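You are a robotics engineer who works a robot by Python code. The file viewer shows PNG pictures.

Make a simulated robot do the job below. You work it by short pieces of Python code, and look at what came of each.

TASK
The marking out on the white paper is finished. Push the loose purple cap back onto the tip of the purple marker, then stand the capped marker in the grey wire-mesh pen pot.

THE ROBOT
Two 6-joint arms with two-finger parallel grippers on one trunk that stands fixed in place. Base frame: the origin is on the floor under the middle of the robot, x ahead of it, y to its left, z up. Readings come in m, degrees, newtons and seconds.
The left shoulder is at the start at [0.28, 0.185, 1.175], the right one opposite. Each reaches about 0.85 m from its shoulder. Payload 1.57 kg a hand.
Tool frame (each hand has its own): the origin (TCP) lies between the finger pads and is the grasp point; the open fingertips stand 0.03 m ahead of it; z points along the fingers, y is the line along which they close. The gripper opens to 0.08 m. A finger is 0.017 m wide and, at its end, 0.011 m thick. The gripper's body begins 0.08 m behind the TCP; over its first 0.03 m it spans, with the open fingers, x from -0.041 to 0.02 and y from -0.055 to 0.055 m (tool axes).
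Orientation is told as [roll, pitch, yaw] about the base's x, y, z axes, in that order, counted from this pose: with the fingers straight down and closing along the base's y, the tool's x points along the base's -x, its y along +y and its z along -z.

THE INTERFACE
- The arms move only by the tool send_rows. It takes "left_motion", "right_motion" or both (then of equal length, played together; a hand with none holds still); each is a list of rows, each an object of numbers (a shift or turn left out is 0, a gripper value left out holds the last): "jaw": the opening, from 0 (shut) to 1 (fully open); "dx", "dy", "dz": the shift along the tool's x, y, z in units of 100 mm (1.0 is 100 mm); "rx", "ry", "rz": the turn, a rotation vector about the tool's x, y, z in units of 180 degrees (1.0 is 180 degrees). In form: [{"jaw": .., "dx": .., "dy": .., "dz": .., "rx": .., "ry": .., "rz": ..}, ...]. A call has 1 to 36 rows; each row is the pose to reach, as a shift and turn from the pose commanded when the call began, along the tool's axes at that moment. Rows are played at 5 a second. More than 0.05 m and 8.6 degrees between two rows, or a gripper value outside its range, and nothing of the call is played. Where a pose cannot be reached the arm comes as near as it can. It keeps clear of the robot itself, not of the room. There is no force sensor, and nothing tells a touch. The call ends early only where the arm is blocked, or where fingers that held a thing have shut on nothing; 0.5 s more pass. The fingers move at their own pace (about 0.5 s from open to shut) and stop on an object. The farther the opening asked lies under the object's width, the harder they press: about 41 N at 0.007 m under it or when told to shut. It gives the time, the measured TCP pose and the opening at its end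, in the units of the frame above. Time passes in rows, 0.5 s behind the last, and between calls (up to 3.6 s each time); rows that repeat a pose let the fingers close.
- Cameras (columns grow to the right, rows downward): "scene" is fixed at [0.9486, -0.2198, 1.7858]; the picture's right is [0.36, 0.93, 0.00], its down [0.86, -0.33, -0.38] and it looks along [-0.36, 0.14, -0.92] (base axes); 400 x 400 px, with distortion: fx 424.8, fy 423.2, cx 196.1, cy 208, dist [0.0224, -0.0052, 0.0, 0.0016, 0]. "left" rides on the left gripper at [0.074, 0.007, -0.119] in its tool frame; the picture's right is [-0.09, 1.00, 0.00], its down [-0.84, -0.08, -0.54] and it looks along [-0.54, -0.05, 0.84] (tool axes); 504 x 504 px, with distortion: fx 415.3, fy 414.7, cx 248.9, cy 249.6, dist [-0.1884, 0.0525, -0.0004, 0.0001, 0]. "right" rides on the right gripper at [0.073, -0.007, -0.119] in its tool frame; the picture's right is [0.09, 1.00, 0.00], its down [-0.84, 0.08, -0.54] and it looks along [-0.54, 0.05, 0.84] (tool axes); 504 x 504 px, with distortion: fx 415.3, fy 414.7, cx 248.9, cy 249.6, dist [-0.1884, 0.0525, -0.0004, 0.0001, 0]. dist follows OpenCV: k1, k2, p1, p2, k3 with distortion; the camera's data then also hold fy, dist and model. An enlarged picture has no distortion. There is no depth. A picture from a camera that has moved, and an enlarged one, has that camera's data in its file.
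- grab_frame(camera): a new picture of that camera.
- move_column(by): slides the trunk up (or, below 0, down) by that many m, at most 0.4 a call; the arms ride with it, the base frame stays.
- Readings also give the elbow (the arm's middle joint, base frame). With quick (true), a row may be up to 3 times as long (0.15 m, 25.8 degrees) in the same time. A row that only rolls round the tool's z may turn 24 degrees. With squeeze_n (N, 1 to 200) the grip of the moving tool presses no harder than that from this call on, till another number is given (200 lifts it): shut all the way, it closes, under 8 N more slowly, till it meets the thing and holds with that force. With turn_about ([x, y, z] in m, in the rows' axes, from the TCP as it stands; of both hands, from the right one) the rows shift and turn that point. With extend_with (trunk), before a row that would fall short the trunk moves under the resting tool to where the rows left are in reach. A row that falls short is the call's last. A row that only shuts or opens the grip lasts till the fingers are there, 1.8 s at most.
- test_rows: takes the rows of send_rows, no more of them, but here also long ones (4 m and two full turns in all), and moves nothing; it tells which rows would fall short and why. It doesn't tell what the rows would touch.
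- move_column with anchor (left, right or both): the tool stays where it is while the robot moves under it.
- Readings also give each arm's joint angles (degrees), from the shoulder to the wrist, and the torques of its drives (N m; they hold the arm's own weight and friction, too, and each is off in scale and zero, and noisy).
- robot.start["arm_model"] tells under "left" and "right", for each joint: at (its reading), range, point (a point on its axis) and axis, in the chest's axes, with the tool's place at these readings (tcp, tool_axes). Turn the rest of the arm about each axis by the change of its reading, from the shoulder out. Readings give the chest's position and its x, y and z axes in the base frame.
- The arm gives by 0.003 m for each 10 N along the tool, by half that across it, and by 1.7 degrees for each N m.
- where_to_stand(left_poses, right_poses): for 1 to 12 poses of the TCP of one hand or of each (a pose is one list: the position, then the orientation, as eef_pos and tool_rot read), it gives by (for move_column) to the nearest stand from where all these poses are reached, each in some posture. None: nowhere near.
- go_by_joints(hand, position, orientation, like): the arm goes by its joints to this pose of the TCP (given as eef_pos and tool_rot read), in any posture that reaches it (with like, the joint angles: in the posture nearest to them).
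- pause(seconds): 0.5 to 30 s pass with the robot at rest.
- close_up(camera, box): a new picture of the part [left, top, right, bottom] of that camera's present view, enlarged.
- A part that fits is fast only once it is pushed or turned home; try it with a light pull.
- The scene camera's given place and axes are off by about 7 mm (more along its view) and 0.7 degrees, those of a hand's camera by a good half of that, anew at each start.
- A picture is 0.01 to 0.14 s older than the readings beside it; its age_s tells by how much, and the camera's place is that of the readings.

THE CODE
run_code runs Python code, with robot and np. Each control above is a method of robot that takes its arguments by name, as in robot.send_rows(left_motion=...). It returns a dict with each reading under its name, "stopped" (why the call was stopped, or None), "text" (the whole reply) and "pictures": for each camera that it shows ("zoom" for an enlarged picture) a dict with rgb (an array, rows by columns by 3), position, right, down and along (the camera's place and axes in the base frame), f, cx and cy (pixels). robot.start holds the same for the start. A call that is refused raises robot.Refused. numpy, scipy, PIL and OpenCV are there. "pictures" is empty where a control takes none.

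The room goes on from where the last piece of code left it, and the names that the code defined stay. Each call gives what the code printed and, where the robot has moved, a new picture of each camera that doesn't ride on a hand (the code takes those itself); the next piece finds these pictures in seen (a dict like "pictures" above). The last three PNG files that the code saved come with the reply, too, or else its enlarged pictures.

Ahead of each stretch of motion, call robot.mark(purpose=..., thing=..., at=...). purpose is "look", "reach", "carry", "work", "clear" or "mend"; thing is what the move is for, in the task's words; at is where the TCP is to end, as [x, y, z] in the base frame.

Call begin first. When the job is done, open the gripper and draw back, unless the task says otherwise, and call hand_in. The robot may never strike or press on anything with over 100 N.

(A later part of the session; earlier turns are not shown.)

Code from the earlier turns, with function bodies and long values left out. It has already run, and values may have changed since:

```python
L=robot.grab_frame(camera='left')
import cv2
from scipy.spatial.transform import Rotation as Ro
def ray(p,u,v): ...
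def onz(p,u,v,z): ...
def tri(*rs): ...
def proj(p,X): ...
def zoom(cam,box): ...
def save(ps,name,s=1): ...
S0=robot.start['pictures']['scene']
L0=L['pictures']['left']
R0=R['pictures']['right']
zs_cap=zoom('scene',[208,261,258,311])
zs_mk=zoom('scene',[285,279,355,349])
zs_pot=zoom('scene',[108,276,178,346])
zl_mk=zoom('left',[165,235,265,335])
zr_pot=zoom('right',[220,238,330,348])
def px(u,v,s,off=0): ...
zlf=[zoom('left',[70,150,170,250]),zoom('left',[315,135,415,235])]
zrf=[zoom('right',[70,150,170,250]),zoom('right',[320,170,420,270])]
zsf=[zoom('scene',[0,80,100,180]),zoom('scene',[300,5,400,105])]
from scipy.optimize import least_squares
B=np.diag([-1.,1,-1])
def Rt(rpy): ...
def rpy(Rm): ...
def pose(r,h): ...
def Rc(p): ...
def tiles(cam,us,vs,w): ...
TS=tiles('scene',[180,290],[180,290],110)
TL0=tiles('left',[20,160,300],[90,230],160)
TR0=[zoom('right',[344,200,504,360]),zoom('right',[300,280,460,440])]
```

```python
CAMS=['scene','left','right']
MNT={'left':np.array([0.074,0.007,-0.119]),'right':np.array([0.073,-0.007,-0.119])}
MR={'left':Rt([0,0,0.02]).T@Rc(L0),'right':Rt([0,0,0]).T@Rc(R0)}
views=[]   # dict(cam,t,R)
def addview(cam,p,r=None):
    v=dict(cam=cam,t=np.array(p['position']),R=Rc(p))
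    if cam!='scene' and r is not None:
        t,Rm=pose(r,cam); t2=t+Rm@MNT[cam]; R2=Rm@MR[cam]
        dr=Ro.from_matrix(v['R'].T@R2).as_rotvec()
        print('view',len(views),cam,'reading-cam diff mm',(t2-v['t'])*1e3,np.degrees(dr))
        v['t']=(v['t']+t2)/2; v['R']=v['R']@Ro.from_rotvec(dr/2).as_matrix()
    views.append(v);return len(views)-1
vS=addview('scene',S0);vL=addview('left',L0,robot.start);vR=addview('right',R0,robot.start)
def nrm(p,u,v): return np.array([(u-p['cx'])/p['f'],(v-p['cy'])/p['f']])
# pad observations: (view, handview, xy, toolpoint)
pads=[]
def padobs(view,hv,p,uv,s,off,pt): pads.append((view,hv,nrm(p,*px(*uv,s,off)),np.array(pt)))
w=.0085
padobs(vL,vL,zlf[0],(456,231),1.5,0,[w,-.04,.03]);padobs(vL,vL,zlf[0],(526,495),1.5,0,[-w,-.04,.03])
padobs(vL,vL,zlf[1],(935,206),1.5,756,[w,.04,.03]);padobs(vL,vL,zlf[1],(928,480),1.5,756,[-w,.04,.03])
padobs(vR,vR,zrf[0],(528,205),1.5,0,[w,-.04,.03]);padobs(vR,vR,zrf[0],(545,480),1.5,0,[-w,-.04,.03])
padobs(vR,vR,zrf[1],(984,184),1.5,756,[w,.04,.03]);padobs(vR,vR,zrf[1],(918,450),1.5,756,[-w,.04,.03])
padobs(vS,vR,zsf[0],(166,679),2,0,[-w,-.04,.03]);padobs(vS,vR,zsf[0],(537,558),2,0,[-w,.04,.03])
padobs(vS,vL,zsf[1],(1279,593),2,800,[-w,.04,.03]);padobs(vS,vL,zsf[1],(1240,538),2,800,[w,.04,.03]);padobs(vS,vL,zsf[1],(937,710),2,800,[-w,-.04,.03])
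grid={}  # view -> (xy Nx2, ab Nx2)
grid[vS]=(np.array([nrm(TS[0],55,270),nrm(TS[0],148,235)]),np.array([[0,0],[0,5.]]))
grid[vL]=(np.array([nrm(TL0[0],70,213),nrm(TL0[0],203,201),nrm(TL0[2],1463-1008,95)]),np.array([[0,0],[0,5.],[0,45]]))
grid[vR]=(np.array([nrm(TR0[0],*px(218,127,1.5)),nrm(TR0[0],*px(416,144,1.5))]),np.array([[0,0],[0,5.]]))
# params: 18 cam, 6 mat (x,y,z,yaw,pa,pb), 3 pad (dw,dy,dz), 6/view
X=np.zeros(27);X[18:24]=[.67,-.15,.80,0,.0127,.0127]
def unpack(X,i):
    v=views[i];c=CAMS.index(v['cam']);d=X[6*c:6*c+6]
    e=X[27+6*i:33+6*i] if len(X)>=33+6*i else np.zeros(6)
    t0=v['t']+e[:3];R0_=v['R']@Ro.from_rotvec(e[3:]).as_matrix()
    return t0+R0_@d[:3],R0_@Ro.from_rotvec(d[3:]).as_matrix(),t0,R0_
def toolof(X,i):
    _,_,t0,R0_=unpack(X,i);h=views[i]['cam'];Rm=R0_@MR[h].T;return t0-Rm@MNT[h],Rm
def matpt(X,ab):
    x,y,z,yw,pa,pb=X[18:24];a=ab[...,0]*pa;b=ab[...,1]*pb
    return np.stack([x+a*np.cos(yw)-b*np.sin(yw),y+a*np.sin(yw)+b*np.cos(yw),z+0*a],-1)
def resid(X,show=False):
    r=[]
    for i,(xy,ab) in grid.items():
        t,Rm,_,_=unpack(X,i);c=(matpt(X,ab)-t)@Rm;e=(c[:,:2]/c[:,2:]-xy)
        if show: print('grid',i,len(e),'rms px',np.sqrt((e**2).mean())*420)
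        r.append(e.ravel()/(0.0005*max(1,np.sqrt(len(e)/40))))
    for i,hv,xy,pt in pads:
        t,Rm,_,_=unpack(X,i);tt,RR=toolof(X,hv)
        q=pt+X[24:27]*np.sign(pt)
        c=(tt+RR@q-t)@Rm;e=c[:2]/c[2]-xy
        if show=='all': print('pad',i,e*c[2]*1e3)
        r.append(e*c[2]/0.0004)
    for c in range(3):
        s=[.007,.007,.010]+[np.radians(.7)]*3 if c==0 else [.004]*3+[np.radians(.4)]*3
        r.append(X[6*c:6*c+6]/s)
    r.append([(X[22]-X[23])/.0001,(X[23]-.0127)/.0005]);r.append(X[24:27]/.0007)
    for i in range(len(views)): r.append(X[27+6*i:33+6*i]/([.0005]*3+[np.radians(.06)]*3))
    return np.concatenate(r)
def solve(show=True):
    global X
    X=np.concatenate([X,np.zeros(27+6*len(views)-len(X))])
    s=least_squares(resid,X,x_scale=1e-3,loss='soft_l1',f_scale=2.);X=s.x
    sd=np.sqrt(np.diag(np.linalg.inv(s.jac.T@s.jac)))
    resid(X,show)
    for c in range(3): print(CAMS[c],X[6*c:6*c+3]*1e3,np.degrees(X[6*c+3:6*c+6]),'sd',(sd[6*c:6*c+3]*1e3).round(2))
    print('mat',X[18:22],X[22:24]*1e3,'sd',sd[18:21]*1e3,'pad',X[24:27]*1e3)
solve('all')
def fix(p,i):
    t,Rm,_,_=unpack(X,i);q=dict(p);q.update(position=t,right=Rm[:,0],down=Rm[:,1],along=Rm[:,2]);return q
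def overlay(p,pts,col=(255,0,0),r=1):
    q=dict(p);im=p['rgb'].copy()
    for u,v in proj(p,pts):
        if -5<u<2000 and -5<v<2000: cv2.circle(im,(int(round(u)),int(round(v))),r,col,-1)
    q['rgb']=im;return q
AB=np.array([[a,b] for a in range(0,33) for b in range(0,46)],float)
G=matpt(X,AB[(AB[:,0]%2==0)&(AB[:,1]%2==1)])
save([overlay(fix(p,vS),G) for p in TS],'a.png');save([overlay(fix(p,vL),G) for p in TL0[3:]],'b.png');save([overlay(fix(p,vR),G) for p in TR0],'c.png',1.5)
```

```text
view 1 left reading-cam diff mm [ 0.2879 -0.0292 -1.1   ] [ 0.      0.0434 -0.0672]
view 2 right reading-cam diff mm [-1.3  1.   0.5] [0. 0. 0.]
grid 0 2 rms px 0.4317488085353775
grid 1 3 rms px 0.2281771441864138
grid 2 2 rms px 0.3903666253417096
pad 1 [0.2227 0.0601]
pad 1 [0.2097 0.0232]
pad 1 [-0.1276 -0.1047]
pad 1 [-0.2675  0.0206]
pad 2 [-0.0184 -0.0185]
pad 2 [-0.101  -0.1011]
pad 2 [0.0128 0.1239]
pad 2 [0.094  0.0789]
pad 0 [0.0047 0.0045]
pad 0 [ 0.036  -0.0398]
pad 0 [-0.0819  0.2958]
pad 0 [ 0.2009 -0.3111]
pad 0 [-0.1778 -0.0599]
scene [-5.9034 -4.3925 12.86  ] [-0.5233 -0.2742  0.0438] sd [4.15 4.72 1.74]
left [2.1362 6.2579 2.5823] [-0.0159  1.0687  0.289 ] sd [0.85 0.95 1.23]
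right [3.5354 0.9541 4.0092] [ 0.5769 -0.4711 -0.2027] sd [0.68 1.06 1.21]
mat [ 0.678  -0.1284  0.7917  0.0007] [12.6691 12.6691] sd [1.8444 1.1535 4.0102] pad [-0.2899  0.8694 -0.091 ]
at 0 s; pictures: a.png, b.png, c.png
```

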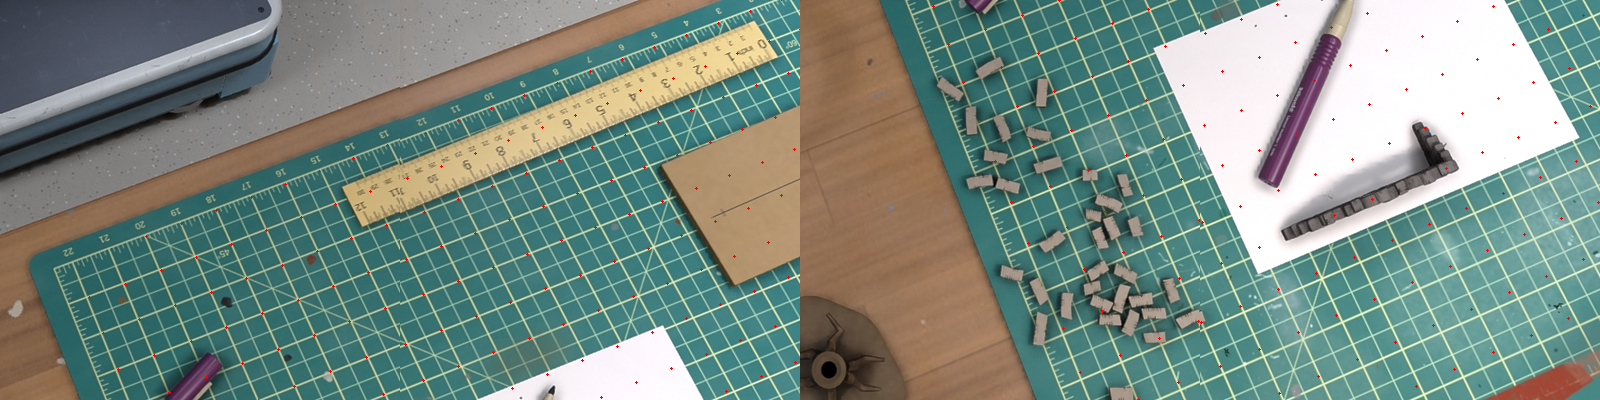

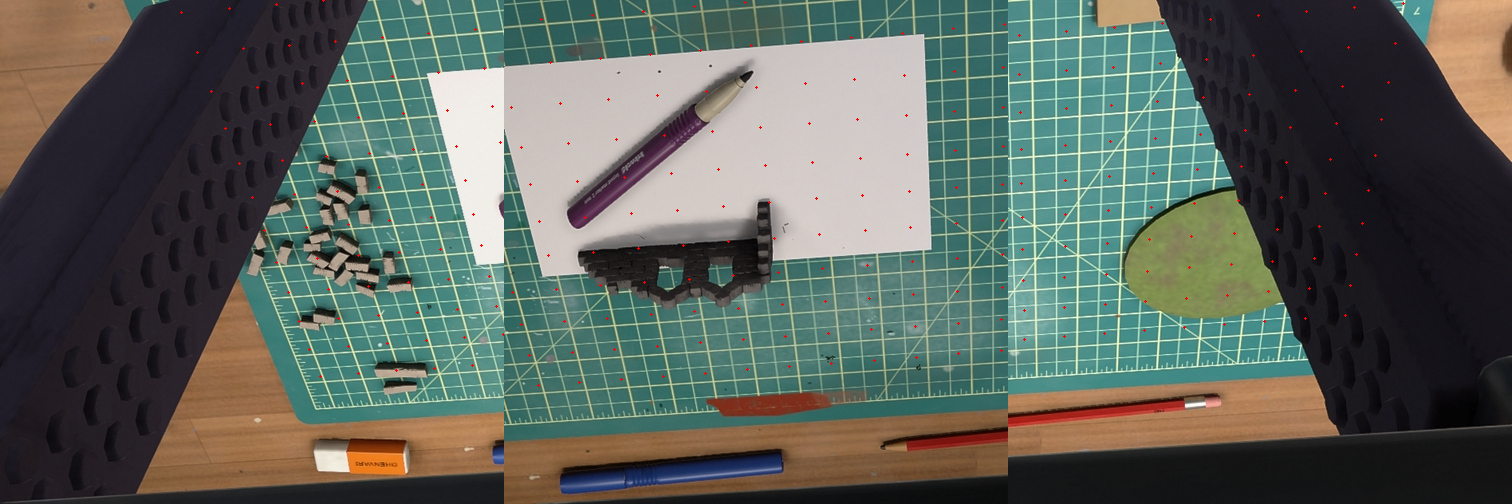

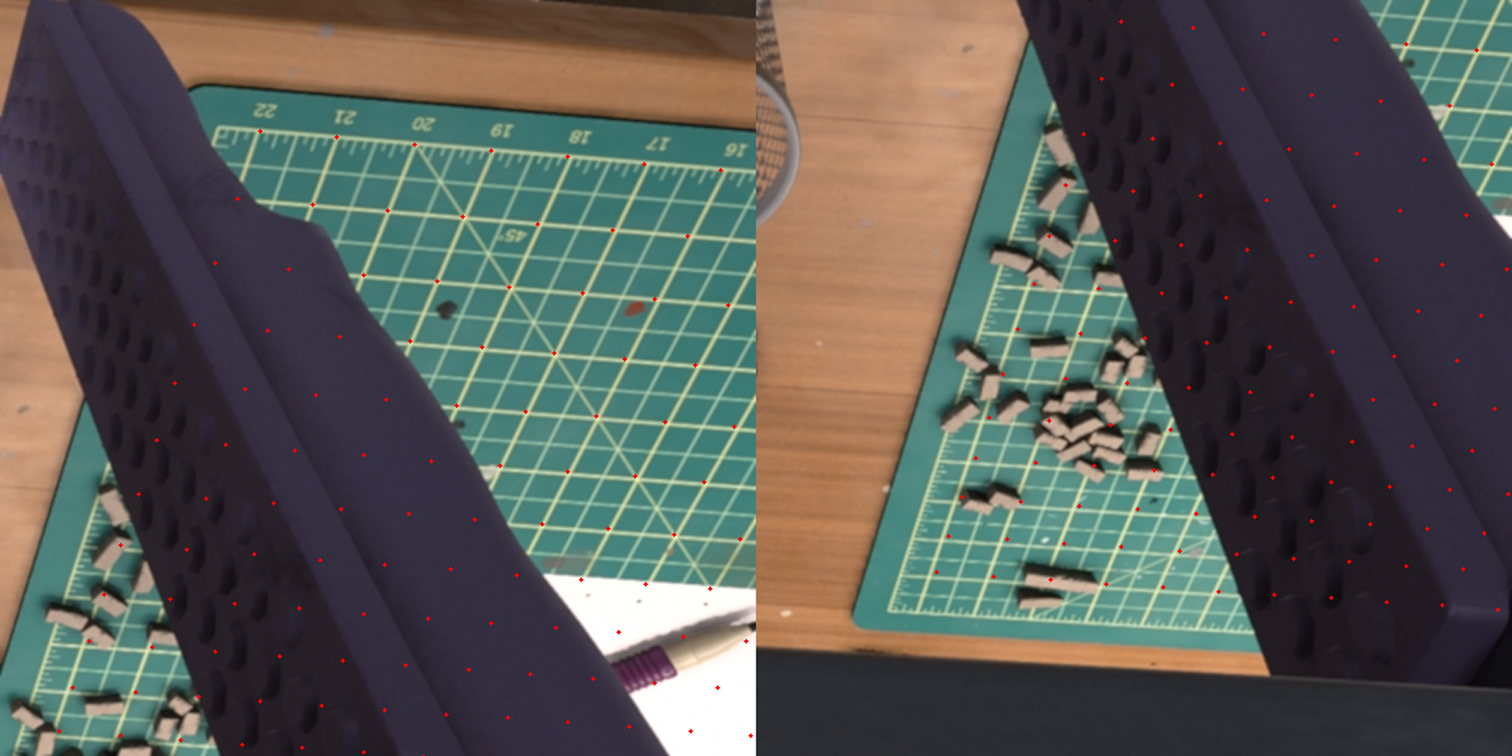

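```python
def detect(ps,i,rad=0.35):
    xy=[];ab=[]
    n=20;st=1/32.;h=9;sr=int(rad/st)
    g=np.arange(-(h+sr),h+sr+1)*st
    gg=np.stack(np.meshgrid(g,g,indexing='ij'),-1)
    k=np.exp(-.5*(np.arange(-h,h+1)/1.6)**2);T=np.maximum(k[:,None],k[None,:]).astype(np.float32)
    for p in ps:
        q=fix(p,i);uv=proj(q,matpt(X,AB));H,W=p['rgb'].shape[:2]
        front=(matpt(X,AB)-q['position'])@q['along']>0.05
        im=p['rgb'].astype(np.float32)
        for a,(u,v),fr in zip(AB,uv,front):
            if not(fr and 8<u<W-8 and 8<v<H-8) or a[0] in(0,32) or a[1] in(0,45): continue
            m=proj(q,matpt(X,a+gg).reshape(-1,3)).reshape(len(g),len(g),2).astype(np.float32)
            if m.min()<0 or m.max()>W-1: continue
            pa=cv2.remap(im,m[...,0],m[...,1],cv2.INTER_LINEAR)
            med=np.median(pa.reshape(-1,3),0)
            if not med[1]>med[0]+15: continue
            c=cv2.matchTemplate(pa[...,0],T,cv2.TM_CCOEFF_NORMED)
            ii,jj=np.unravel_index(c.argmax(),c.shape)
            if c.max()<.8 or ii in(0,2*sr) or jj in(0,2*sr): continue
            sub=lambda a,b,c:.5*(a-c)/(a-2*b+c)
            d=np.array([ii+sub(*c[ii-1:ii+2,jj])-sr,jj+sub(*c[ii,jj-1:jj+2])-sr])*st
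            xy.append(nrm(p,*proj(q,matpt(X,a+d))[0]));ab.append(a)
    xy=np.array(xy);ab=np.array(ab)
    Hm,ok=cv2.findHomography(ab,xy*420,cv2.RANSAC,0.6);ok=ok[:,0]>0
    print('view',i,ok.sum(),'of',len(ok));grid[i]=(xy[ok],ab[ok])
for it in range(2):
    detect(TS,vS);detect(TL0,vL);detect(TR0,vR);solve('all' if it else True)
def meas0():
  for n,a,b in [('d1',(1027,204),(308,186)),('d3',(1235,121.5),(606.5,164)),('spot',(1069,54),(424,41)),('tip',(1340,84),(744,181)),('shoulder',(1265,245),(577,318)),('tail',(1066,695),(165,657))]:
    print(n,tri(ray(fix(zs_mk,vS),*px(*a,2,800)),ray(fix(zl_mk,vL),*px(*b,2))))
  print('pot top',tri(ray(fix(zs_pot,vS),*px(283,273,1.5)),ray(fix(zr_pot,vR),*px(988,526,1.5,600))))
  print('pot bot',tri(ray(fix(zs_pot,vS),*px(326,330,1.5)),ray(fix(zr_pot,vR),*px(965,238,1.5,600))))
  for n,a in [('closed',(305,490)),('open',(497,286)),('e1',(368,358)),('e2',(432,418)),('clip0',(364,524)),('clip1',(484,396))]:
    print(n,onz(fix(zs_cap,vS),*px(*a,2),X[20]+.0085))
meas0()
```

```text
view 0 406 of 406
view 1 281 of 315
view 2 182 of 182
grid 0 406 rms px 0.02174516406480175
grid 1 281 rms px 0.031021088596342963
grid 2 182 rms px 0.03404243140027133
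scene [-4.2918  3.6795 14.6072] [ 0.1163 -0.4142  0.0719] sd [1.63 1.94 1.49]
left [4.7655 5.3687 3.6149] [-0.2748  0.2268  0.0208] sd [0.38 0.52 0.84]
right [ 2.632  -0.3717  4.0428] [ 0.0966 -0.1832 -0.1244] sd [0.34 0.5  0.9 ]
mat [ 0.6758 -0.1308  0.8032  0.0006] [12.6906 12.6851] sd [0.6983 0.526  1.349 ] pad [-0.3019  0.7738 -0.1781]
view 0 514 of 514
view 1 761 of 761
view 2 180 of 180
grid 0 514 rms px 0.02111942005261061
grid 1 761 rms px 0.030066929431086853
grid 2 180 rms px 0.03232728028897096
pad 1 [-0.0151 -0.039 ]
pad 1 [ 0.0583 -0.0699]
pad 1 [ 0.0259 -0.0846]
pad 1 [-0.0587  0.1655]
pad 2 [0.0217 0.0323]
pad 2 [-0.0573 -0.0849]
pad 2 [0.0104 0.108 ]
pad 2 [ 0.045  -0.0195]
pad 0 [ 0.0552 -0.0276]
pad 0 [-0.0261  0.0794]
pad 0 [-0.115   0.3502]
pad 0 [ 0.1222 -0.105 ]
pad 0 [ 0.0031 -0.1931]
scene [-4.1779  3.9977 14.6983] [ 0.1422 -0.4234  0.0722] sd [1.39 1.57 1.47]
left [4.8162 5.3857 3.7265] [-0.265   0.2114  0.0154] sd [0.32 0.49 0.78]
right [ 2.6096 -0.3587  4.0406] [ 0.1007 -0.1766 -0.1256] sd [0.34 0.49 0.88]
mat [ 0.6757 -0.1308  0.8033  0.0006] [12.6862 12.6828] sd [0.6092 0.4984 1.2081] pad [-0.3047  0.7646 -0.1812]
d1 (array([0.8592, 0.0646, 0.8035]), [1.097611245554299e-05, 1.0976112455552082e-05])
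d3 (array([0.8594, 0.1107, 0.8035]), [5.715965762857974e-06, 5.715965762965784e-06])
spot (array([0.8352, 0.0861, 0.8031]), [3.821723480513897e-05, 3.8217234805279485e-05])
tip (array([0.8608, 0.1317, 0.809 ]), [4.8462612305277334e-05, 4.8462612305259594e-05])
shoulder (array([0.8838, 0.1032, 0.8088]), [0.00018918375191132467, 0.0001891837519112059])
tail (array([0.9455, 0.0278, 0.809 ]), [0.0003616604744725624, 0.0003616604744725676])
pot top (array([ 0.7684, -0.2818,  0.8955]), [9.695660274516052e-05, 9.695660274533621e-05])
pot bot (array([ 0.7685, -0.2818,  0.8073]), [0.00011506503221731953, 0.00011506503221727115])
closed [ 0.7871 -0.0951  0.8118]
open [ 0.7701 -0.0582  0.8118]
e1 [ 0.773  -0.0795  0.8118]
e2 [ 0.7842 -0.0743  0.8118]
clip0 [ 0.7946 -0.0892  0.8118]
clip1 [ 0.784  -0.0662  0.8118]
at 0 s; pictures: none, as the robot has not moved
```

```python
q=fix(zl_mk,vL)
w0=onz(q,*px(180,767,2),.8035);w1=onz(q,*px(757,725,2),.8035);w2=onz(q,*px(778,604,2),.8035);print(w0,w1,w2)
for a in[(470,935),(645,930),(288,890),(250,860),(190,800)]:
    o,r=ray(q,*px(*a,2));print(o+r*(w0[0]+.005-o[0])/r[0])
q=fix(zs_pot,vS);print('rim',onz(q,*px(110,285,1.5),.8965),onz(q,*px(455,262,1.5),.8965))
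print('stump',tri(ray(fix(TS[2],vS),28,370),ray(fix(R0,vR),279,372)))
AM=robot.start['arm_model'];JI=[0,1,3,4,5,6]
def fk(h,qd,chest):
    m=AM[h];Rm=np.eye(3);t=np.zeros(3);pts=[]
    for j in range(7):
        p=np.array(m['point'][j]);pts.append(Rm@p+t+chest)
        if j==2: continue
        Rj=Ro.from_rotvec(np.array(m['axis'][j])*np.radians(qd[j]-m['at'][j])).as_matrix()
        t=t+Rm@(p-Rj@p);Rm=Rm@Rj
    return Rm@np.array(m['tcp'])+t+chest,Rm@np.array(m['tool_axes']).T,np.array(pts)
def ik(h,t,Rm,chest,q0=None):
    m=AM[h];q0=np.array(m['at'] if q0 is None else q0,float);rg=np.array(m['range'])[JI]
    def f(x):
        qq=np.zeros(7);qq[JI]=x;a,b,_=fk(h,qq,chest)
        return np.r_[(a-t)*1e3,np.degrees(Ro.from_matrix(b.T@Rm).as_rotvec())*3]
    s=least_squares(f,np.clip(q0[JI],rg[:,0]+.01,rg[:,1]-.01),bounds=(rg[:,0],rg[:,1]));qq=np.zeros(7);qq[JI]=s.x
    return qq,np.linalg.norm(s.fun)
def Rlean(yaw,al,roll=0):
    # -tool x along yaw; al>0: body leans away from that direction; roll about that direction
    d=np.array([np.cos(np.radians(yaw)),np.sin(np.radians(yaw)),0]);dn=np.array([0,0,-1.]);a=np.radians(al)
    z=dn*np.cos(a)+d*np.sin(a);x=-d*np.cos(a)+dn*np.sin(a)
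    return Ro.from_rotvec(d*np.radians(roll)).as_matrix()@np.stack([x,np.cross(z,x),z],1)
def dirv(y): return np.array([np.cos(np.radians(y)),np.sin(np.radians(y)),0])
ch=np.array([.28,0,1.06])
tail=np.array([0.9455,0.0278,0.8093]);capc=np.array([0.7867,-0.0948,0.8093])
RL=Rlean(129.2,-12);RR=Rlean(114.7,30)
gL=np.array([0,0,.0265]);gR=np.array([.003,0,.027])
tL=tail+.047*dirv(129.2)-RL@gL;tR=capc+.022*dirv(114.7)-RR@gR
for n,h,t,Rm,j7 in[('Lg','left',tL,RL,130),('Lpre','left',tL-RL[:,2]*.07,RL,130),('Rg','right',tR,RR,100),('Rpre','right',tR+[0,0,.06],RR,100)]:
    print(n,t,*ik(h,t,Rm,ch,[0,40,0,70,0,60,j7 if h=='left' else j7]))
M=np.array([.74,-.04,.93])
for yw,rl,rr in[(110,0,0),(110,35,0),(100,35,0),(100,40,-5)]:
    a=Rlean(yw-180,-12,rl);b=Rlean(yw,30,rr)
    print(yw,rl,rr,a[:,2],*ik('left',M+.05*dirv(yw)-a@gL,a,ch,[0,20,0,90,0,60,-50]),*ik('right',M-.02*dirv(yw)-b@gR,b,ch,[0,40,0,70,0,60,100]))
for yw in(90,110,130):
    b=Rlean(yw,-50);print('place',yw,*ik('right',np.array([.768,-.26,.92])-b@gR,b,ch,[0,40,0,70,0,60,100]))
print(robot.where_to_stand(left_poses=[list(tL)+list(rpy(RL))],right_poses=[list(tR)+list(rpy(RR))])['text'])
```

```text
[0.9738 0.0241 0.8035] [0.9736 0.1221 0.8035] [0.9479 0.1282 0.8035]
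[0.9788 0.0758 0.8435]
[0.9788 0.1041 0.8451]
[0.9788 0.0447 0.83  ]
[0.9788 0.0375 0.8222]
[0.9788 0.0253 0.8063]
rim [ 0.7565 -0.3209  0.8965] [ 0.7809 -0.2429  0.8965]
stump (array([ 0.9491, -0.2505,  0.8286]), [0.0002020823500082969, 0.00020208235000812328])
Lg [0.9123 0.0685 0.8352] [ -7.5794  72.0873   0.      39.0999   9.4297  60.36   132.7219] 1.8502846086203122e-13
Lpre [0.9031 0.0798 0.9037] [ -6.6239  63.0556   0.      44.432    9.2652  64.1568 132.3954] 2.5374859960014497e-13
Rg [ 0.7821 -0.0847  0.8342] [  3.7178  49.6723   0.     105.4047  74.042   37.0163 172.    ] 89.45260333439074
Rpre [ 0.7821 -0.0847  0.8942] [  4.6533  41.9498   0.     109.0575  73.7051  39.5058 172.    ] 101.58894272821213
110 0 0 [-0.0711  0.1954 -0.9781] [-26.2336  40.7944   0.      78.103   -8.7975  70.0629 -40.1061] 1.5588188833330034e-11 [  3.3567  31.0467   0.     119.1973  80.2254  39.4649 172.    ] 108.01626267017078
110 35 0 [ 0.4561  0.3873 -0.8013] [-39.992   31.8995   0.     105.0695 -51.2472  49.1404  10.6422] 1.307915122396836e-13 [  3.3567  31.0467   0.     119.1973  80.2254  39.4649 172.    ] 108.01626267017078
100 35 0 [ 0.5164  0.3022 -0.8013] [-38.0592  29.264    0.     110.0622 -57.4357  41.3045   6.7976] 2.57933402032628e-13 [  1.6368  28.7508   0.     124.2122  91.9932  34.785  172.    ] 102.76769139358463
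100 40 -5 [ 0.5831  0.3139 -0.7493] [-39.888   29.4496   0.     113.2552 -67.2032  41.8292  18.5572] 1.9687660428303117e-13 [  1.9137  28.3819   0.     123.934   90.9554  35.2407 172.    ] 88.48493374906914
place 90 [-13.8133  47.7364   0.      85.8476 128.5053 -71.9006 132.2497] 2.621890693185127e-13
place 110 [-14.405   38.9057   0.     104.8068 112.7926 -55.7802 134.5599] 1.8790959448020186e-13
place 130 [-11.5843  31.7391   0.     120.4724  88.0713 -42.3813 142.5201] 2.0692617747142967e-13
by: None
at 0 s; pictures: scene
```

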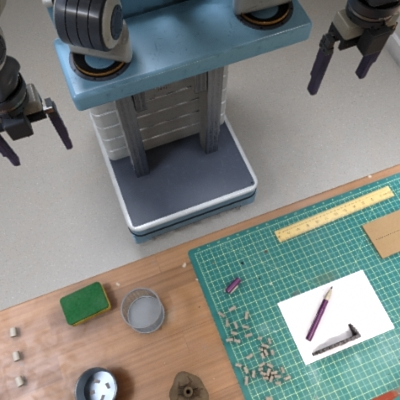

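```python
qR0=[0,40,0,70,0,60,-100]
print(*ik('right',tR,RR,ch,qR0));print(*ik('right',tR+[0,0,.06],RR,ch,qR0))
for yw,rl,rr in[(110,0,0),(100,35,0),(100,40,-5)]:
    b=Rlean(yw,30,rr)
    print(yw,rl,rr,*ik('right',M-.02*dirv(yw)-b@gR,b,ch,qR0))
for yw in(90,110,130):
    b=Rlean(yw,-50);print('place',yw,*ik('right',np.array([.768,-.26,.92])-b@gR,b,ch,qR0))
P=lambda t,Rm:[float(x) for x in list(t)+list(rpy(Rm))]
print(P(tL,RL),P(tR,RR))
print('R',robot.where_to_stand(right_poses=[P(tR,RR)])['text'])
for al in(-10,-12,-15,-18,-22):
  for s in(.047,.06):
    a=Rlean(129.2,al);t=tail+s*dirv(129.2)-a@gL
    print(al,s,robot.where_to_stand(left_poses=[P(t,a)])['text'],ik('left',t,a,ch,[0,40,0,70,0,60,130])[0].round(1))
```

```text
[   0.203    60.6516    0.       69.5952   29.6434   66.504  -130.9793] 1.2727187761721228e-11
[   0.2034   54.3779    0.       69.6398   28.4944   71.9506 -127.7438] 2.8607852736740306e-11
110 0 0 [  -1.1496   42.0353    0.       81.3417   30.2331   70.0384 -122.7699] 2.533759793874656e-13
100 35 0 [  -0.4426   38.1433    0.       88.8271   33.613    62.9756 -117.8097] 5.243701899208254e-12
100 40 -5 [  -0.0519   35.3686    0.       94.2848   36.9585   57.2376 -123.6618] 1.2442909067610712e-13
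place 90 [-13.8078  47.7418   0.      85.822  -51.4889  71.9136 -47.7616] 1.3659233932426072e-13
place 110 [-14.4029  38.9107   0.     104.7813 -67.1948  55.7906 -45.4553] 2.5228355305606617e-13
place 130 [-11.5896  31.7438   0.     120.4493 -91.9053  42.3868 -37.498 ] 1.8730794628836647e-13
[0.9123123563292214, 0.0684920714709108, 0.8352209114194459, 0.0, 12.000000000000004, 129.2] [0.7820624793687404, -0.08471730700717073, 0.8341826859021799, 0.0, -30.000000000000004, 114.70000000000002]
R by: -0.1
-10 0.047 by: None [ -8.1  74.6   0.   33.3   7.5  64.9 134.6]
-10 0.06 by: None [ -7.3  70.8   0.   41.6   7.9  60.6 133. ]
-12 0.047 by: None [ -7.6  72.1   0.   39.1   9.4  60.4 132.7]
-12 0.06 by: None [ -6.7  68.9   0.   45.9   9.9  56.9 131.1]
-15 0.047 by: None [ -6.7  69.2   0.   45.8  12.7  54.7 129.5]
-15 0.06 by: -0.1 [ -5.9  66.6   0.   51.4  13.4  52.  127.7]
-18 0.047 by: -0.1 [ -5.9  67.1   0.   51.2  16.6  49.9 125.7]
-18 0.06 by: -0.1 [ -5.   64.8   0.   56.1  17.4  47.7 123.7]
-22 0.047 by: -0.1 [ -4.7  64.9   0.   57.2  22.6  44.5 119.5]
-22 0.06 by: -0.1 [ -3.8  63.    0.   61.4  23.8  42.7 117.2]
at 0 s; pictures: scene
```

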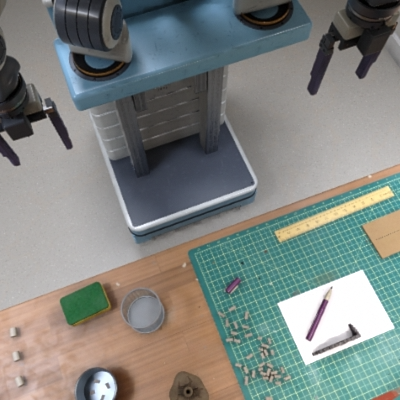

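```python
from scipy.spatial.transform import Slerp
CMD={}
for h,i in(('left',vL),('right',vR)):
    t,Rm=toolof(X,i);print(h,t,rpy(Rm));CMD[h]=(t,Rt([0,0,0]))
def rows(h,poses,jaws=None):
    t0,R0_=CMD[h];out=[]
    for k,(t,Rm) in enumerate(poses):
        d=R0_.T@(t-t0)*10;r=Ro.from_matrix(R0_.T@Rm).as_rotvec()/np.pi
        o=dict(zip(['dx','dy','dz','rx','ry','rz'],map(float,np.r_[d,r])))
        if jaws is not None and jaws[k] is not None:o['jaw']=float(np.clip(jaws[k]/.08,0,1))
        out.append(o)
    return out
for al in(-8,-10,-12,-14,-16,-18):
    a=Rlean(129.2,al);t=tail+.047*dirv(129.2)-a@gL+[0,0,.115]
    r=robot.test_rows(left_motion=rows('left',[(t,a)]));print(al,r['text'])
```

```text
left [0.5852 0.1654 1.2103] [ 0.0053 -0.0077  0.0702]
right [ 0.5041 -0.3413  1.1606] [-0.0076  0.005   0.0026]
-8 every row is in reach
-10 every row is in reach
-12 every row is in reach
-14 every row is in reach
-16 every row is in reach
-18 every row is in reach
at 0 s; pictures: scene
```

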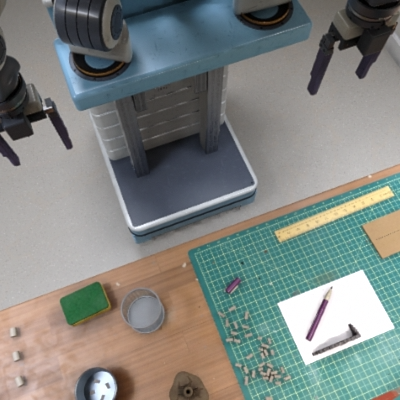

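```python
def prof(n,e=.25):
    s=np.linspace(0,1,400*n+1);v=np.minimum(1,np.minimum(s,1-s)/e+.05);c=np.cumsum(v);c=(c-c[0])/(c[-1]-c[0]);return c[400::400]
def path(p0,p1,n,ctrl=None,e=.25):
    rv=Ro.from_matrix(p0[1].T@p1[1]).as_rotvec();out=[]
    for s in prof(n,e):
        pts=[p0[0]]+list(ctrl or [])+[p1[0]]
        while len(pts)>1: pts=[(1-s)*np.array(a)+s*np.array(b) for a,b in zip(pts,pts[1:])]
        out.append((pts[0],p0[1]@Ro.from_rotvec(rv*s).as_matrix()))
    return out
def steps(h,ps):
    a=[CMD[h]]+ps
    return max(np.linalg.norm(x[0]-y[0]) for x,y in zip(a,a[1:])),max(np.degrees(Ro.from_matrix(x[1].T@y[1]).magnitude()) for x,y in zip(a,a[1:]))
LOG=[]
def report(r):
    LOG.append(r);print('stopped:',r['stopped'],'clock',r['clock'],'chest',r['chest position'])
    for h in('left','right'):
        t,Rm=pose(r,h);print(h,t,r[h+'_tool_rot'],'w',r[h+'_width'],'err mm',((t-CMD[h][0])*1e3).round(1),'deg',np.degrees(Ro.from_matrix(Rm@CMD[h][1].T).as_rotvec()).round(2),'q',r[h+'_joint angles'],'tq',r[h+'_joint torques'])
def go(left=None,right=None,lj=None,rj=None,test=False,**kw):
    a={}
    if left: a['left_motion']=rows('left',left,lj)
    if right: a['right_motion']=rows('right',right,rj)
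    if test:
        for h,p in(('left',left),('right',right)):
            if p: print(h,len(p),steps(h,p))
        tx=robot.test_rows(**a)['text'];print(tx);return tx
    r=robot.send_rows(**a,**kw)
    if left: CMD['left']=left[-1]
    if right: CMD['right']=right[-1]
    report(r)
    if r['stopped']: print(r['text'])
    return r
robot.mark(purpose='reach',thing='purple marker and purple cap',at=[float(x) for x in tL])
r=robot.move_column(by=-0.11)
for h in CMD: CMD[h]=(CMD[h][0]+[0,0,-.11],CMD[h][1])
report(r)
preL=(tL-RL[:,2]*.055,RL);preR=(tR+[0,0,.05],RR)
pl=path(CMD['left'],preL,20,[preL[0]+[-.04,.02,.09]],e=.2);pr=path(CMD['right'],preR,20,[preR[0]+[-.04,0,.09]],e=.2)
if 'every row is in reach' in go(pl,pr,test=True):
    j=list(np.linspace(.08,.036,21)[1:]);j=[None]*8+[.036]*12
    r1=go(pl,pr,j,j)
    L1=robot.grab_frame(camera='left')['pictures']['left'];R1=robot.grab_frame(camera='right')['pictures']['right']
    save([L1,R1],'a.png',1.5)
```

```text
stopped: None clock 1.9 chest [0.2803, 0.0008, 1.0654]
left [0.586  0.1663 1.1028] [0.0, 0.0, 0.1] w 0.0799 err mm [0.8 0.9 2.5] deg [0.  0.  0.1] q [-3.5, -2.5, 0.0, 113.0, 0.0, 69.5, 3.5] tq [0.57, -4.71, 0.0, -6.2, -0.05, -0.08, 0.07]
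right [ 0.5038 -0.341   1.0527] [0.0, 0.0, 0.0] w 0.08 err mm [-0.3  0.3  2.1] deg [0. 0. 0.] q [34.9, -5.2, 0.0, 126.2, 0.0, 59.0, -34.9] tq [0.03, -5.47, -0.14, -4.48, 0.0, -0.01, -0.01]
left 20 (np.float64(0.03340306625182714), np.float64(7.901030598409907))
right 20 (np.float64(0.037483471968554276), np.float64(7.149776720562977))
every row is in reach
stopped: None clock 6.2 chest [0.2803, 0.0008, 1.0654]
left [0.9066 0.0784 0.8897] [0.2, 11.7, 129.2] w 0.0358 err mm [1.5 1.  0.7] deg [ 0.11  0.34 -0.04] q [-6.7, 65.7, 0.0, 42.9, 9.3, 63.3, 132.3] tq [0.37, -14.53, -0.04, -7.09, 0.05, -0.08, 0.12]
right [ 0.7815 -0.084   0.8839] [0.1, -29.9, 114.7] w 0.0361 err mm [-0.6  0.7 -0.3] deg [-0.13  0.04  0.05] q [0.2, 56.0, 0.0, 69.8, 28.7, 70.4, -128.6] tq [-0.28, -16.92, -0.04, -4.54, 0.3, 0.44, -0.04]
at 6 s; pictures: scene, a.png
```

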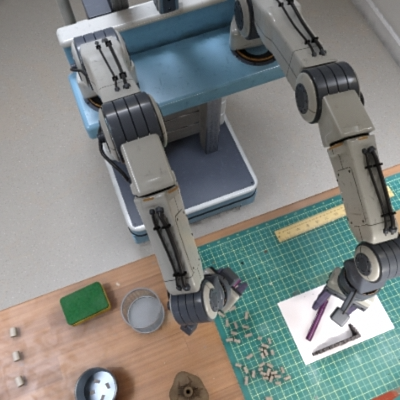

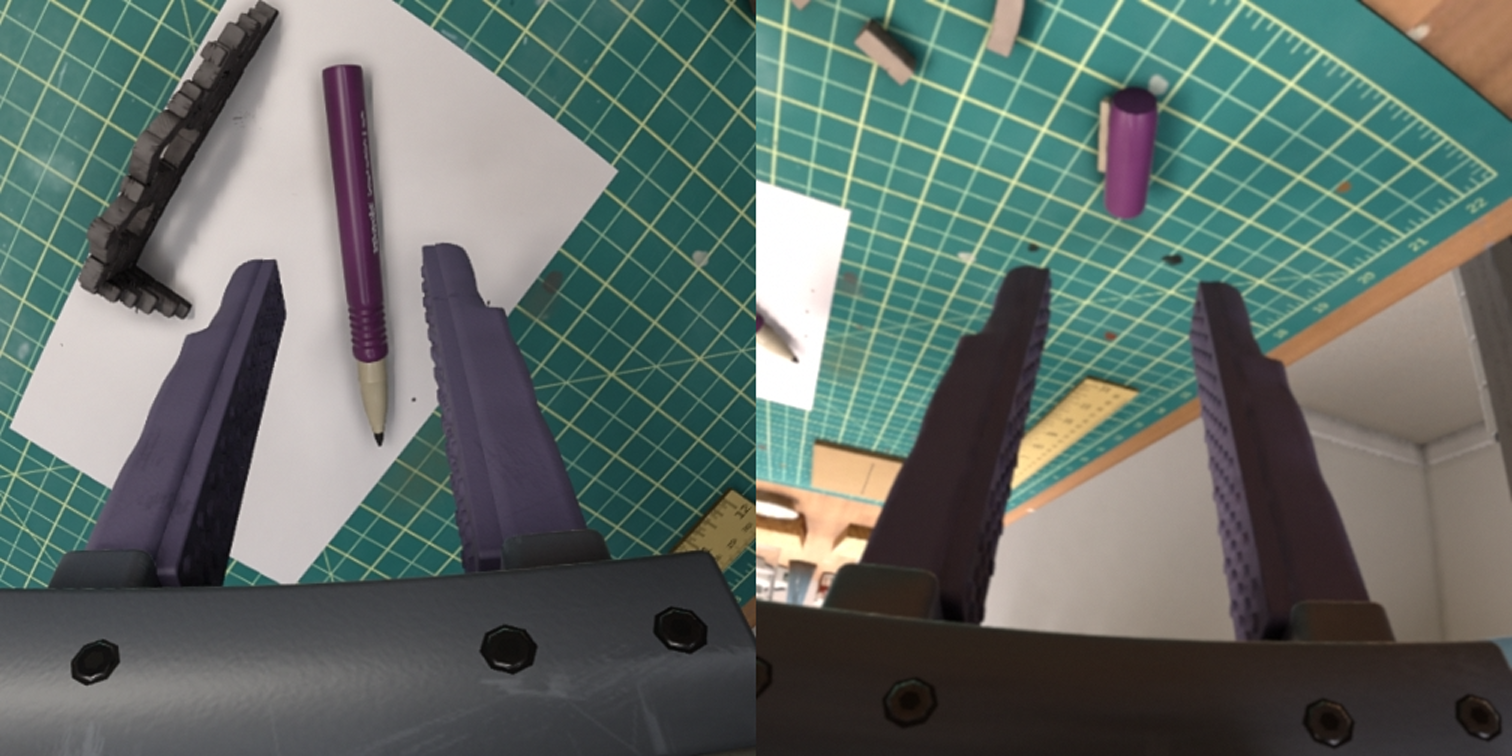

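```python
vL1=addview('left',L1,r1);vR1=addview('right',R1,r1)
TL1=[zoom('left',[0,0,170,170]),zoom('left',[304,0,504,200]),zoom('left',[304,180,504,380]),zoom('left',[0,260,140,400])]
TR1=[zoom('right',[0,0,200,200]),zoom('right',[150,0,350,200]),zoom('right',[300,0,500,200]),zoom('right',[150,150,330,330])]
for it in range(2):
    detect(TL1,vL1);detect(TR1,vR1);solve(True)
zc=zoom('right',[195,50,300,155]);zm=[zoom('left',[160,30,310,180]),zoom('left',[170,160,320,310])]
save(zc,'a.png',2);save(zm,'b.png',1.5)
for i in(vL1,vR1): t,Rm=toolof(X,i);print(t,rpy(Rm),X[27+6*i:30+6*i]*1e3,np.degrees(X[30+6*i:33+6*i]))
```

```text
view 3 left reading-cam diff mm [ 1.9408 -0.8116  0.657 ] [-0.2081  0.1024  0.0732]
view 4 right reading-cam diff mm [-1.7224  1.4312  1.3604] [0.0068 0.0154 0.0961]
view 3 114 of 114
view 4 182 of 182
grid 0 514 rms px 0.02289223458082717
grid 1 761 rms px 0.03232176760595517
grid 2 180 rms px 0.03326874461184295
grid 3 114 rms px 0.08401082399420565
grid 4 182 rms px 0.08037014686950363
scene [-4.031   3.5872 13.6181] [ 0.0904 -0.4097  0.0592] sd [1.24 1.36 1.2 ]
left [4.8501 5.5483 3.5279] [-0.2436  0.2236 -0.0047] sd [0.24 0.38 0.63]
right [ 2.7209 -0.3671  3.8196] [ 0.069  -0.1991 -0.1016] sd [0.29 0.41 0.63]
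mat [ 0.6763 -0.1306  0.8027  0.0009] [12.7079 12.7042] sd [0.317  0.3359 0.6848] pad [-0.2929  0.798  -0.2962]
view 3 115 of 115
view 4 182 of 182
grid 0 514 rms px 0.022880452159943113
grid 1 761 rms px 0.032277852070504355
grid 2 180 rms px 0.03325146433460923
grid 3 115 rms px 0.07605694436337485
grid 4 182 rms px 0.0759977296252236
scene [-4.0214  3.572  13.6084] [ 0.0893 -0.4102  0.0589] sd [1.24 1.36 1.2 ]
left [4.8545 5.5421 3.53  ] [-0.2452  0.2222 -0.0052] sd [0.24 0.38 0.63]
right [ 2.722  -0.3675  3.8176] [ 0.0688 -0.1994 -0.1021] sd [0.29 0.41 0.63]
mat [ 0.6763 -0.1306  0.8027  0.0009] [12.7082 12.7042] sd [0.3168 0.3359 0.6847] pad [-0.293   0.7981 -0.2961]
[0.9058 0.0786 0.8893] [  0.1474  11.823  129.2131] [-0.0932 -0.0155  0.044 ] [ 0.0133  0.0021 -0.0099]
[ 0.7821 -0.0849  0.8833] [  0.077  -29.9222 114.7093] [-0.2437 -0.2523  0.0469] [-0.017  -0.0049  0.0303]
at 6 s; pictures: a.png, b.png
```

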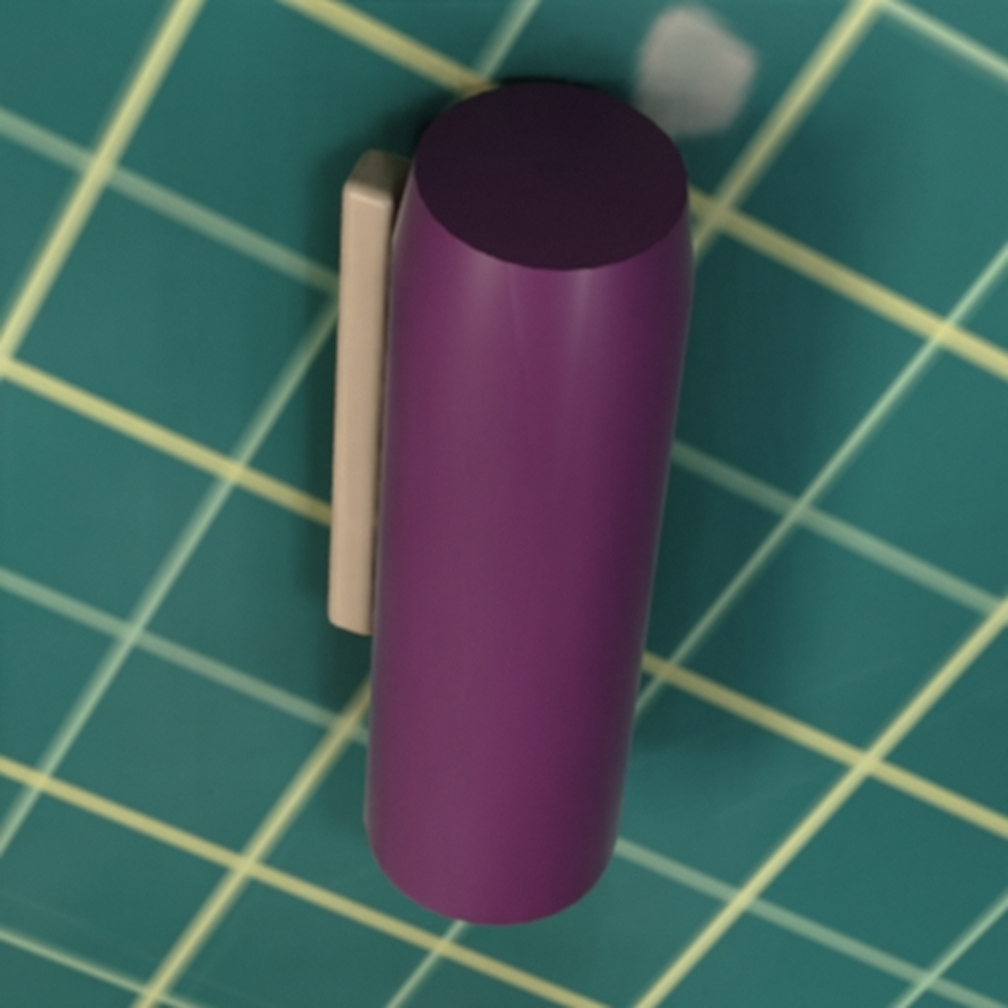

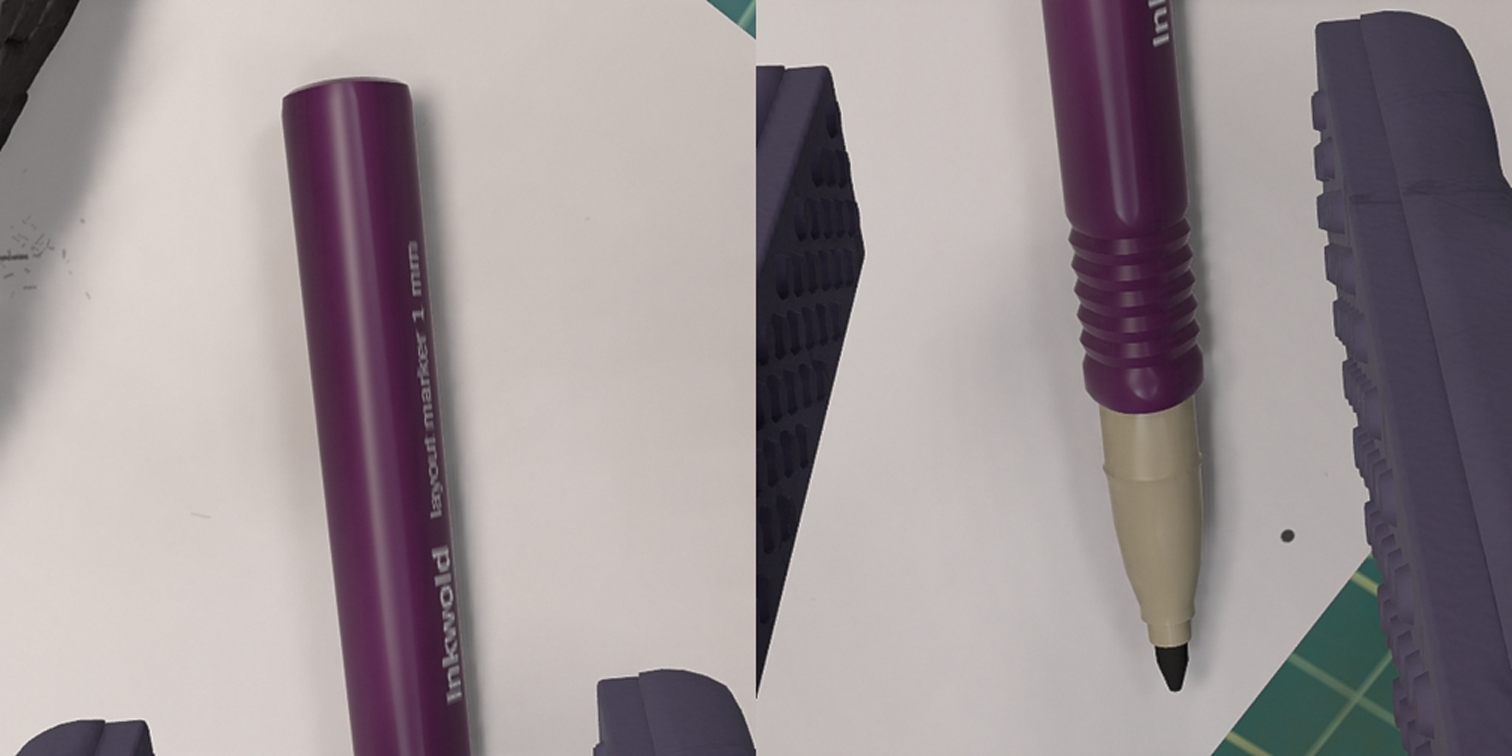

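```python
def basis(d):
    a=np.cross(d,[0,0,1.]) if abs(d[2])<.95 else np.cross(d,[1.,0,0]);a/=np.linalg.norm(a);return a,np.cross(a,d)
def circ(c,d,r,n=720):
    a,b=basis(d);th=np.linspace(0,2*np.pi,n,endpoint=False)[:,None];return c+r*(a*np.cos(th)+b*np.sin(th))
def d_sil(ry,c,d,r):
    o,v=ry;n=np.cross(v,d);return abs((c-o)@n)/np.linalg.norm(n)-r
def d_circ(ry,c,d,r):
    o,v=ry;Pn=circ(c,d,r);m=np.linalg.norm(np.cross(Pn-o,v),axis=1).min()
    hit=o+v*((c-o)@d)/(v@d);return m*np.sign(np.linalg.norm(hit-c)-r)
def rays(p,i,pts,s,off=0): q=fix(p,i);return [ray(q,*px(*a,s,off)) for a in pts]
sil=rays(zc,vR1,[(390,300),(381,500),(366,800),(689,320),(664,500),(621,820)],2)+rays(zs_cap,vS,[(368,358),(440,279),(515,335)],2)
top=rays(zc,vR1,[(414,170),(688,182),(550,82),(555,270),(460,243),(655,236),(460,102),(650,112)],2)
mouth=rays(zc,vR1,[(497,925),(420,905),(575,900)],2)+rays(zs_cap,vS,[(501,281)],2)
def f(x):
    c=x[:3];d=np.array([np.cos(x[3]),np.sin(x[3]),0])
    return np.array([d_sil(r,c,d,x[4]) for r in sil]+[d_circ(r,c,d,x[5]) for r in top]+[d_circ(r,c+d*x[6],d,x[4]) for r in mouth]+[c[2]-x[4]-X[20]])*1e3
s=least_squares(f,[*capc,np.radians(114.7),.0062,.0055,.041],x_scale=1e-3,diff_step=1e-5);print(s.x,np.degrees(s.x[3]),s.fun.round(2))
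capc=s.x[:3];capyaw=np.degrees(s.x[3]);RC,RTOP,LC=s.x[4:7];dc=dirv(capyaw);a_,b_=basis(dc)
for n,a,b in[('clip top outer closed',(343,188),(363,524)),('clip top outer open',(329,622),(484,395)),('clip top inner closed',(392,195),(354,516))]:
    p,e=tri(rays(zc,vR1,[a],2)[0],rays(zs_cap,vS,[b],2)[0]);print(n,np.array([(p-capc)@dc,(p-capc)@a_,(p-capc)@b_])*1e3,e)
silm=rays(zm[0],vL1,[(283,120),(317,420),(353,740),(413,110),(442,420),(470,730)],1.5)+rays(zm[1],vL1,[(1064,200),(1187,200)],1.5,756)
tipr=rays(zm[1],vL1,[(1176,691)],1.5,756)+rays(zs_mk,vS,[(1341,83)],2,800)+rays(zl_mk,vL,[(744,181)],2)
tip,e=tri(*tipr);print('tip',tip,e)
sh=rays(zm[1],vL1,[(1146,414)],1.5,756);tl=rays(zm[0],vL1,[(346,82)],1.5)
def f(x):
    c=x[:3];d=np.array([np.cos(x[3]),np.sin(x[3]),0])
    return np.r_[[d_sil(r,c,d,x[4]) for r in silm]+[d_circ(r,c,d,x[4]-.0003) for r in tl]+[d_circ(r,c+d*x[5],d,x[4]-.0005) for r in sh]+[c[2]-x[4]-X[20]-.0002],c+d*x[6]-tip]*1e3
s=least_squares(f,[*tail,np.radians(129.2),.006,.0975,.134],x_scale=1e-3,diff_step=1e-5);print(s.x,np.degrees(s.x[3]),s.fun.round(2))
tail=s.x[:3];mkyaw=np.degrees(s.x[3]);RM,LSH,LM=s.x[4:7]
for a in[(1101,425),(1198,425),(1102,468),(1203,460)]: print(d_sil(rays(zm[1],vL1,[a],1.5,756)[0],tail,dirv(mkyaw),0))
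z=zoom('scene',[110,250,260,400]);save(z,'a.png',2)
```

```text
[ 0.7877 -0.0948  0.8094  2.0072  0.0067  0.006   0.0405] 115.00129049668257 [ 0.04 -0.01 -0.03  0.19  0.19  0.26 -0.42 -0.2  -0.02 -0.02  0.04 -0.03
  0.06  0.13 -0.19 -0.12  0.18  0.06  0.03 -0.06 -0.03 -0.  ]
clip top outer closed [ 2.6757  9.05   -1.1672] [1.1756498656410349e-05, 1.1756498656421487e-05]
clip top outer open [28.3484  9.0539 -1.3772] [6.296472314793903e-05, 6.296472314792513e-05]
clip top inner closed [ 2.6737  7.1197 -1.1048] [0.00024648539122257334, 0.00024648539122261074]
tip [0.8613 0.1324 0.809 ] [0.00022205038644865284, 0.00020933638183638818, 6.285186835906381e-05]
[0.9464 0.0284 0.8092 2.2569 0.0064 0.0982 0.1344] 129.31264255989112 [ 0.09  0.01 -0.06 -0.07  0.1   0.17  0.01 -0.07  0.02  0.02 -0.19 -0.06
 -0.05  0.19]
0.0051261493717883674
0.005397053756623292
0.0055249165324199314
0.005599018383936806
at 6 s; pictures: a.png
```

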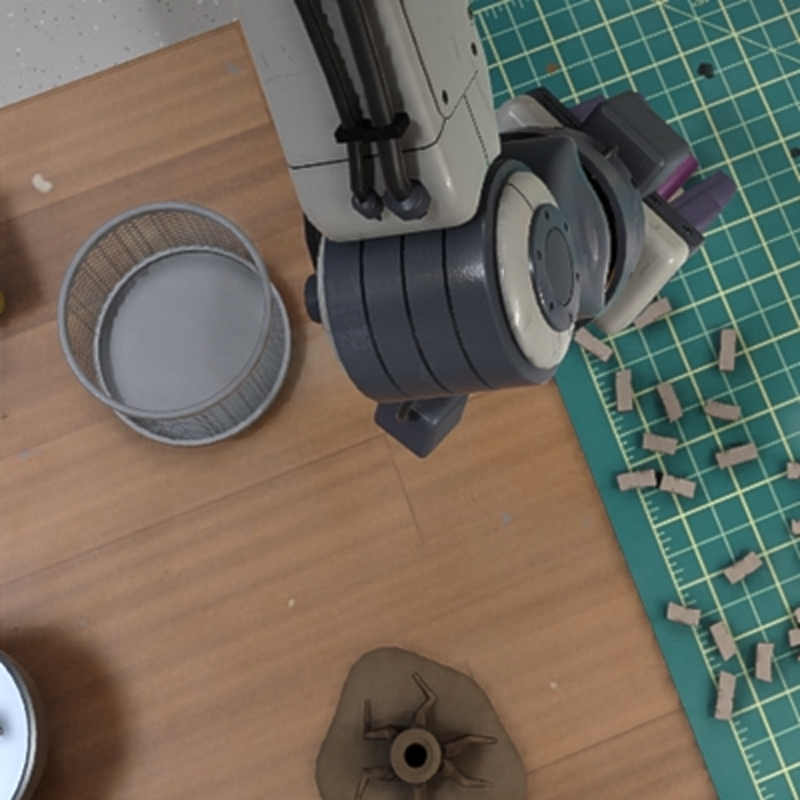

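```python
RL=Rlean(mkyaw,-12);RR=Rlean(capyaw,30)
cR=capc+.016*dc+.00117*a_;cR[2]=X[20]+.0011;tR=cR-RR@[.0085,0,.03]
cL=tail+.055*dirv(mkyaw);cL[2]=X[20]+.0013;tL=cL-RL@[-.0085,0,.03]
offL=toolof(X,vL1)[0]-CMD['left'][0];offR=toolof(X,vR1)[0]-CMD['right'][0];print(offL,offR,tL,tR)
pl=path(CMD['left'],(tL-offL,RL),7,e=.45);pr=path(CMD['right'],(tR-offR,RR),7,e=.45)
robot.mark(purpose='reach',thing='purple marker and purple cap',at=[float(x) for x in tL])
if 'every row is in reach' in go(pl,pr,test=True):
    r2=go(pl,pr)
    L2=robot.grab_frame(camera='left')['pictures']['left'];R2=robot.grab_frame(camera='right')['pictures']['right']
    save([L2,R2],'a.png',1.5)
    vL2=addview('left',L2,r2);vR2=addview('right',R2,r2)
    TL2=[zoom('left',[0,0,170,170]),zoom('left',[304,0,504,200]),zoom('left',[304,180,504,380]),zoom('left',[0,260,140,400])]
    TR2=[zoom('right',[0,0,200,200]),zoom('right',[150,0,350,200]),zoom('right',[300,0,500,200]),zoom('right',[150,150,330,330])]
    detect(TL2,vL2);detect(TR2,vR2);solve(True)
    for i,c,w in((vL2,[-.0085,0,.03],cL),(vR2,[.0085,0,.03],cR)): t,Rm=toolof(X,i);print(t,rpy(Rm),'corner err mm',(t+Rm@c-w)*1e3)
```

```text
[0.0007 0.0013 0.0003] [ 0.0001 -0.0002 -0.0009] [0.9129 0.0693 0.8351] [ 0.7853 -0.0868  0.834 ]
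left 7 (np.float64(0.01333521768333616), np.float64(0.027096264820309073))
right 7 (np.float64(0.0118820184256166), np.float64(0.0724756885305463))
every row is in reach
stopped: None clock 8.2 chest [0.2803, 0.0008, 1.0654]
left [0.9134 0.0689 0.8348] [0.1, 11.8, 129.2] w 0.0358 err mm [ 1.3  0.9 -0. ] deg [ 0.09  0.2  -0.13] q [-7.5, 73.2, 0.0, 37.8, 9.4, 60.7, 132.6] tq [0.33, -14.82, 0.0, -6.5, 0.05, -0.3, 0.13]
right [ 0.7863 -0.0864  0.8353] [0.0, -29.9, 115.1] w 0.0361 err mm [1.1 0.1 0.4] deg [-0.09 -0.04  0.1 ] q [0.4, 61.8, 0.0, 68.0, 29.3, 67.1, -131.1] tq [-0.26, -17.52, -0.3, -4.41, 0.26, 0.43, -0.04]
view 5 left reading-cam diff mm [ 1.1361 -1.5667 -0.2703] [-0.0658  0.0014 -0.0599]
view 6 right reading-cam diff mm [1.7473 0.8435 0.9711] [ 0.0106 -0.0153  0.12  ]
view 5 38 of 38
view 6 95 of 95
grid 0 514 rms px 0.022947919528935327
grid 1 761 rms px 0.03486304046169695
grid 2 180 rms px 0.033126424429889965
grid 3 115 rms px 0.07646020156247481
grid 4 182 rms px 0.07617641742683012
grid 5 38 rms px 0.10374527571934485
grid 6 95 rms px 0.09730736157508507
scene [-4.1072  3.5476 13.6177] [ 0.0816 -0.4008  0.0548] sd [1.21 1.33 1.16]
left [4.7787 5.4632 3.6706] [-0.2396  0.2502 -0.0149] sd [0.22 0.34 0.57]
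right [ 2.6251 -0.4634  3.9622] [ 0.0573 -0.1719 -0.0736] sd [0.27 0.38 0.54]
mat [ 0.6764 -0.1305  0.8025  0.0009] [12.7112 12.7066] sd [0.2714 0.3036 0.587 ] pad [-0.2899  0.7932 -0.1715]
[0.9128 0.0693 0.8348] [  0.15    11.8453 129.2174] corner err mm [-0.1549  0.0368 -0.3103]
[ 0.7852 -0.0868  0.835 ] [  0.0077 -29.9214 115.1445] corner err mm [-0.0863 -0.0587  0.9247]
at 8 s; pictures: scene, a.png
```

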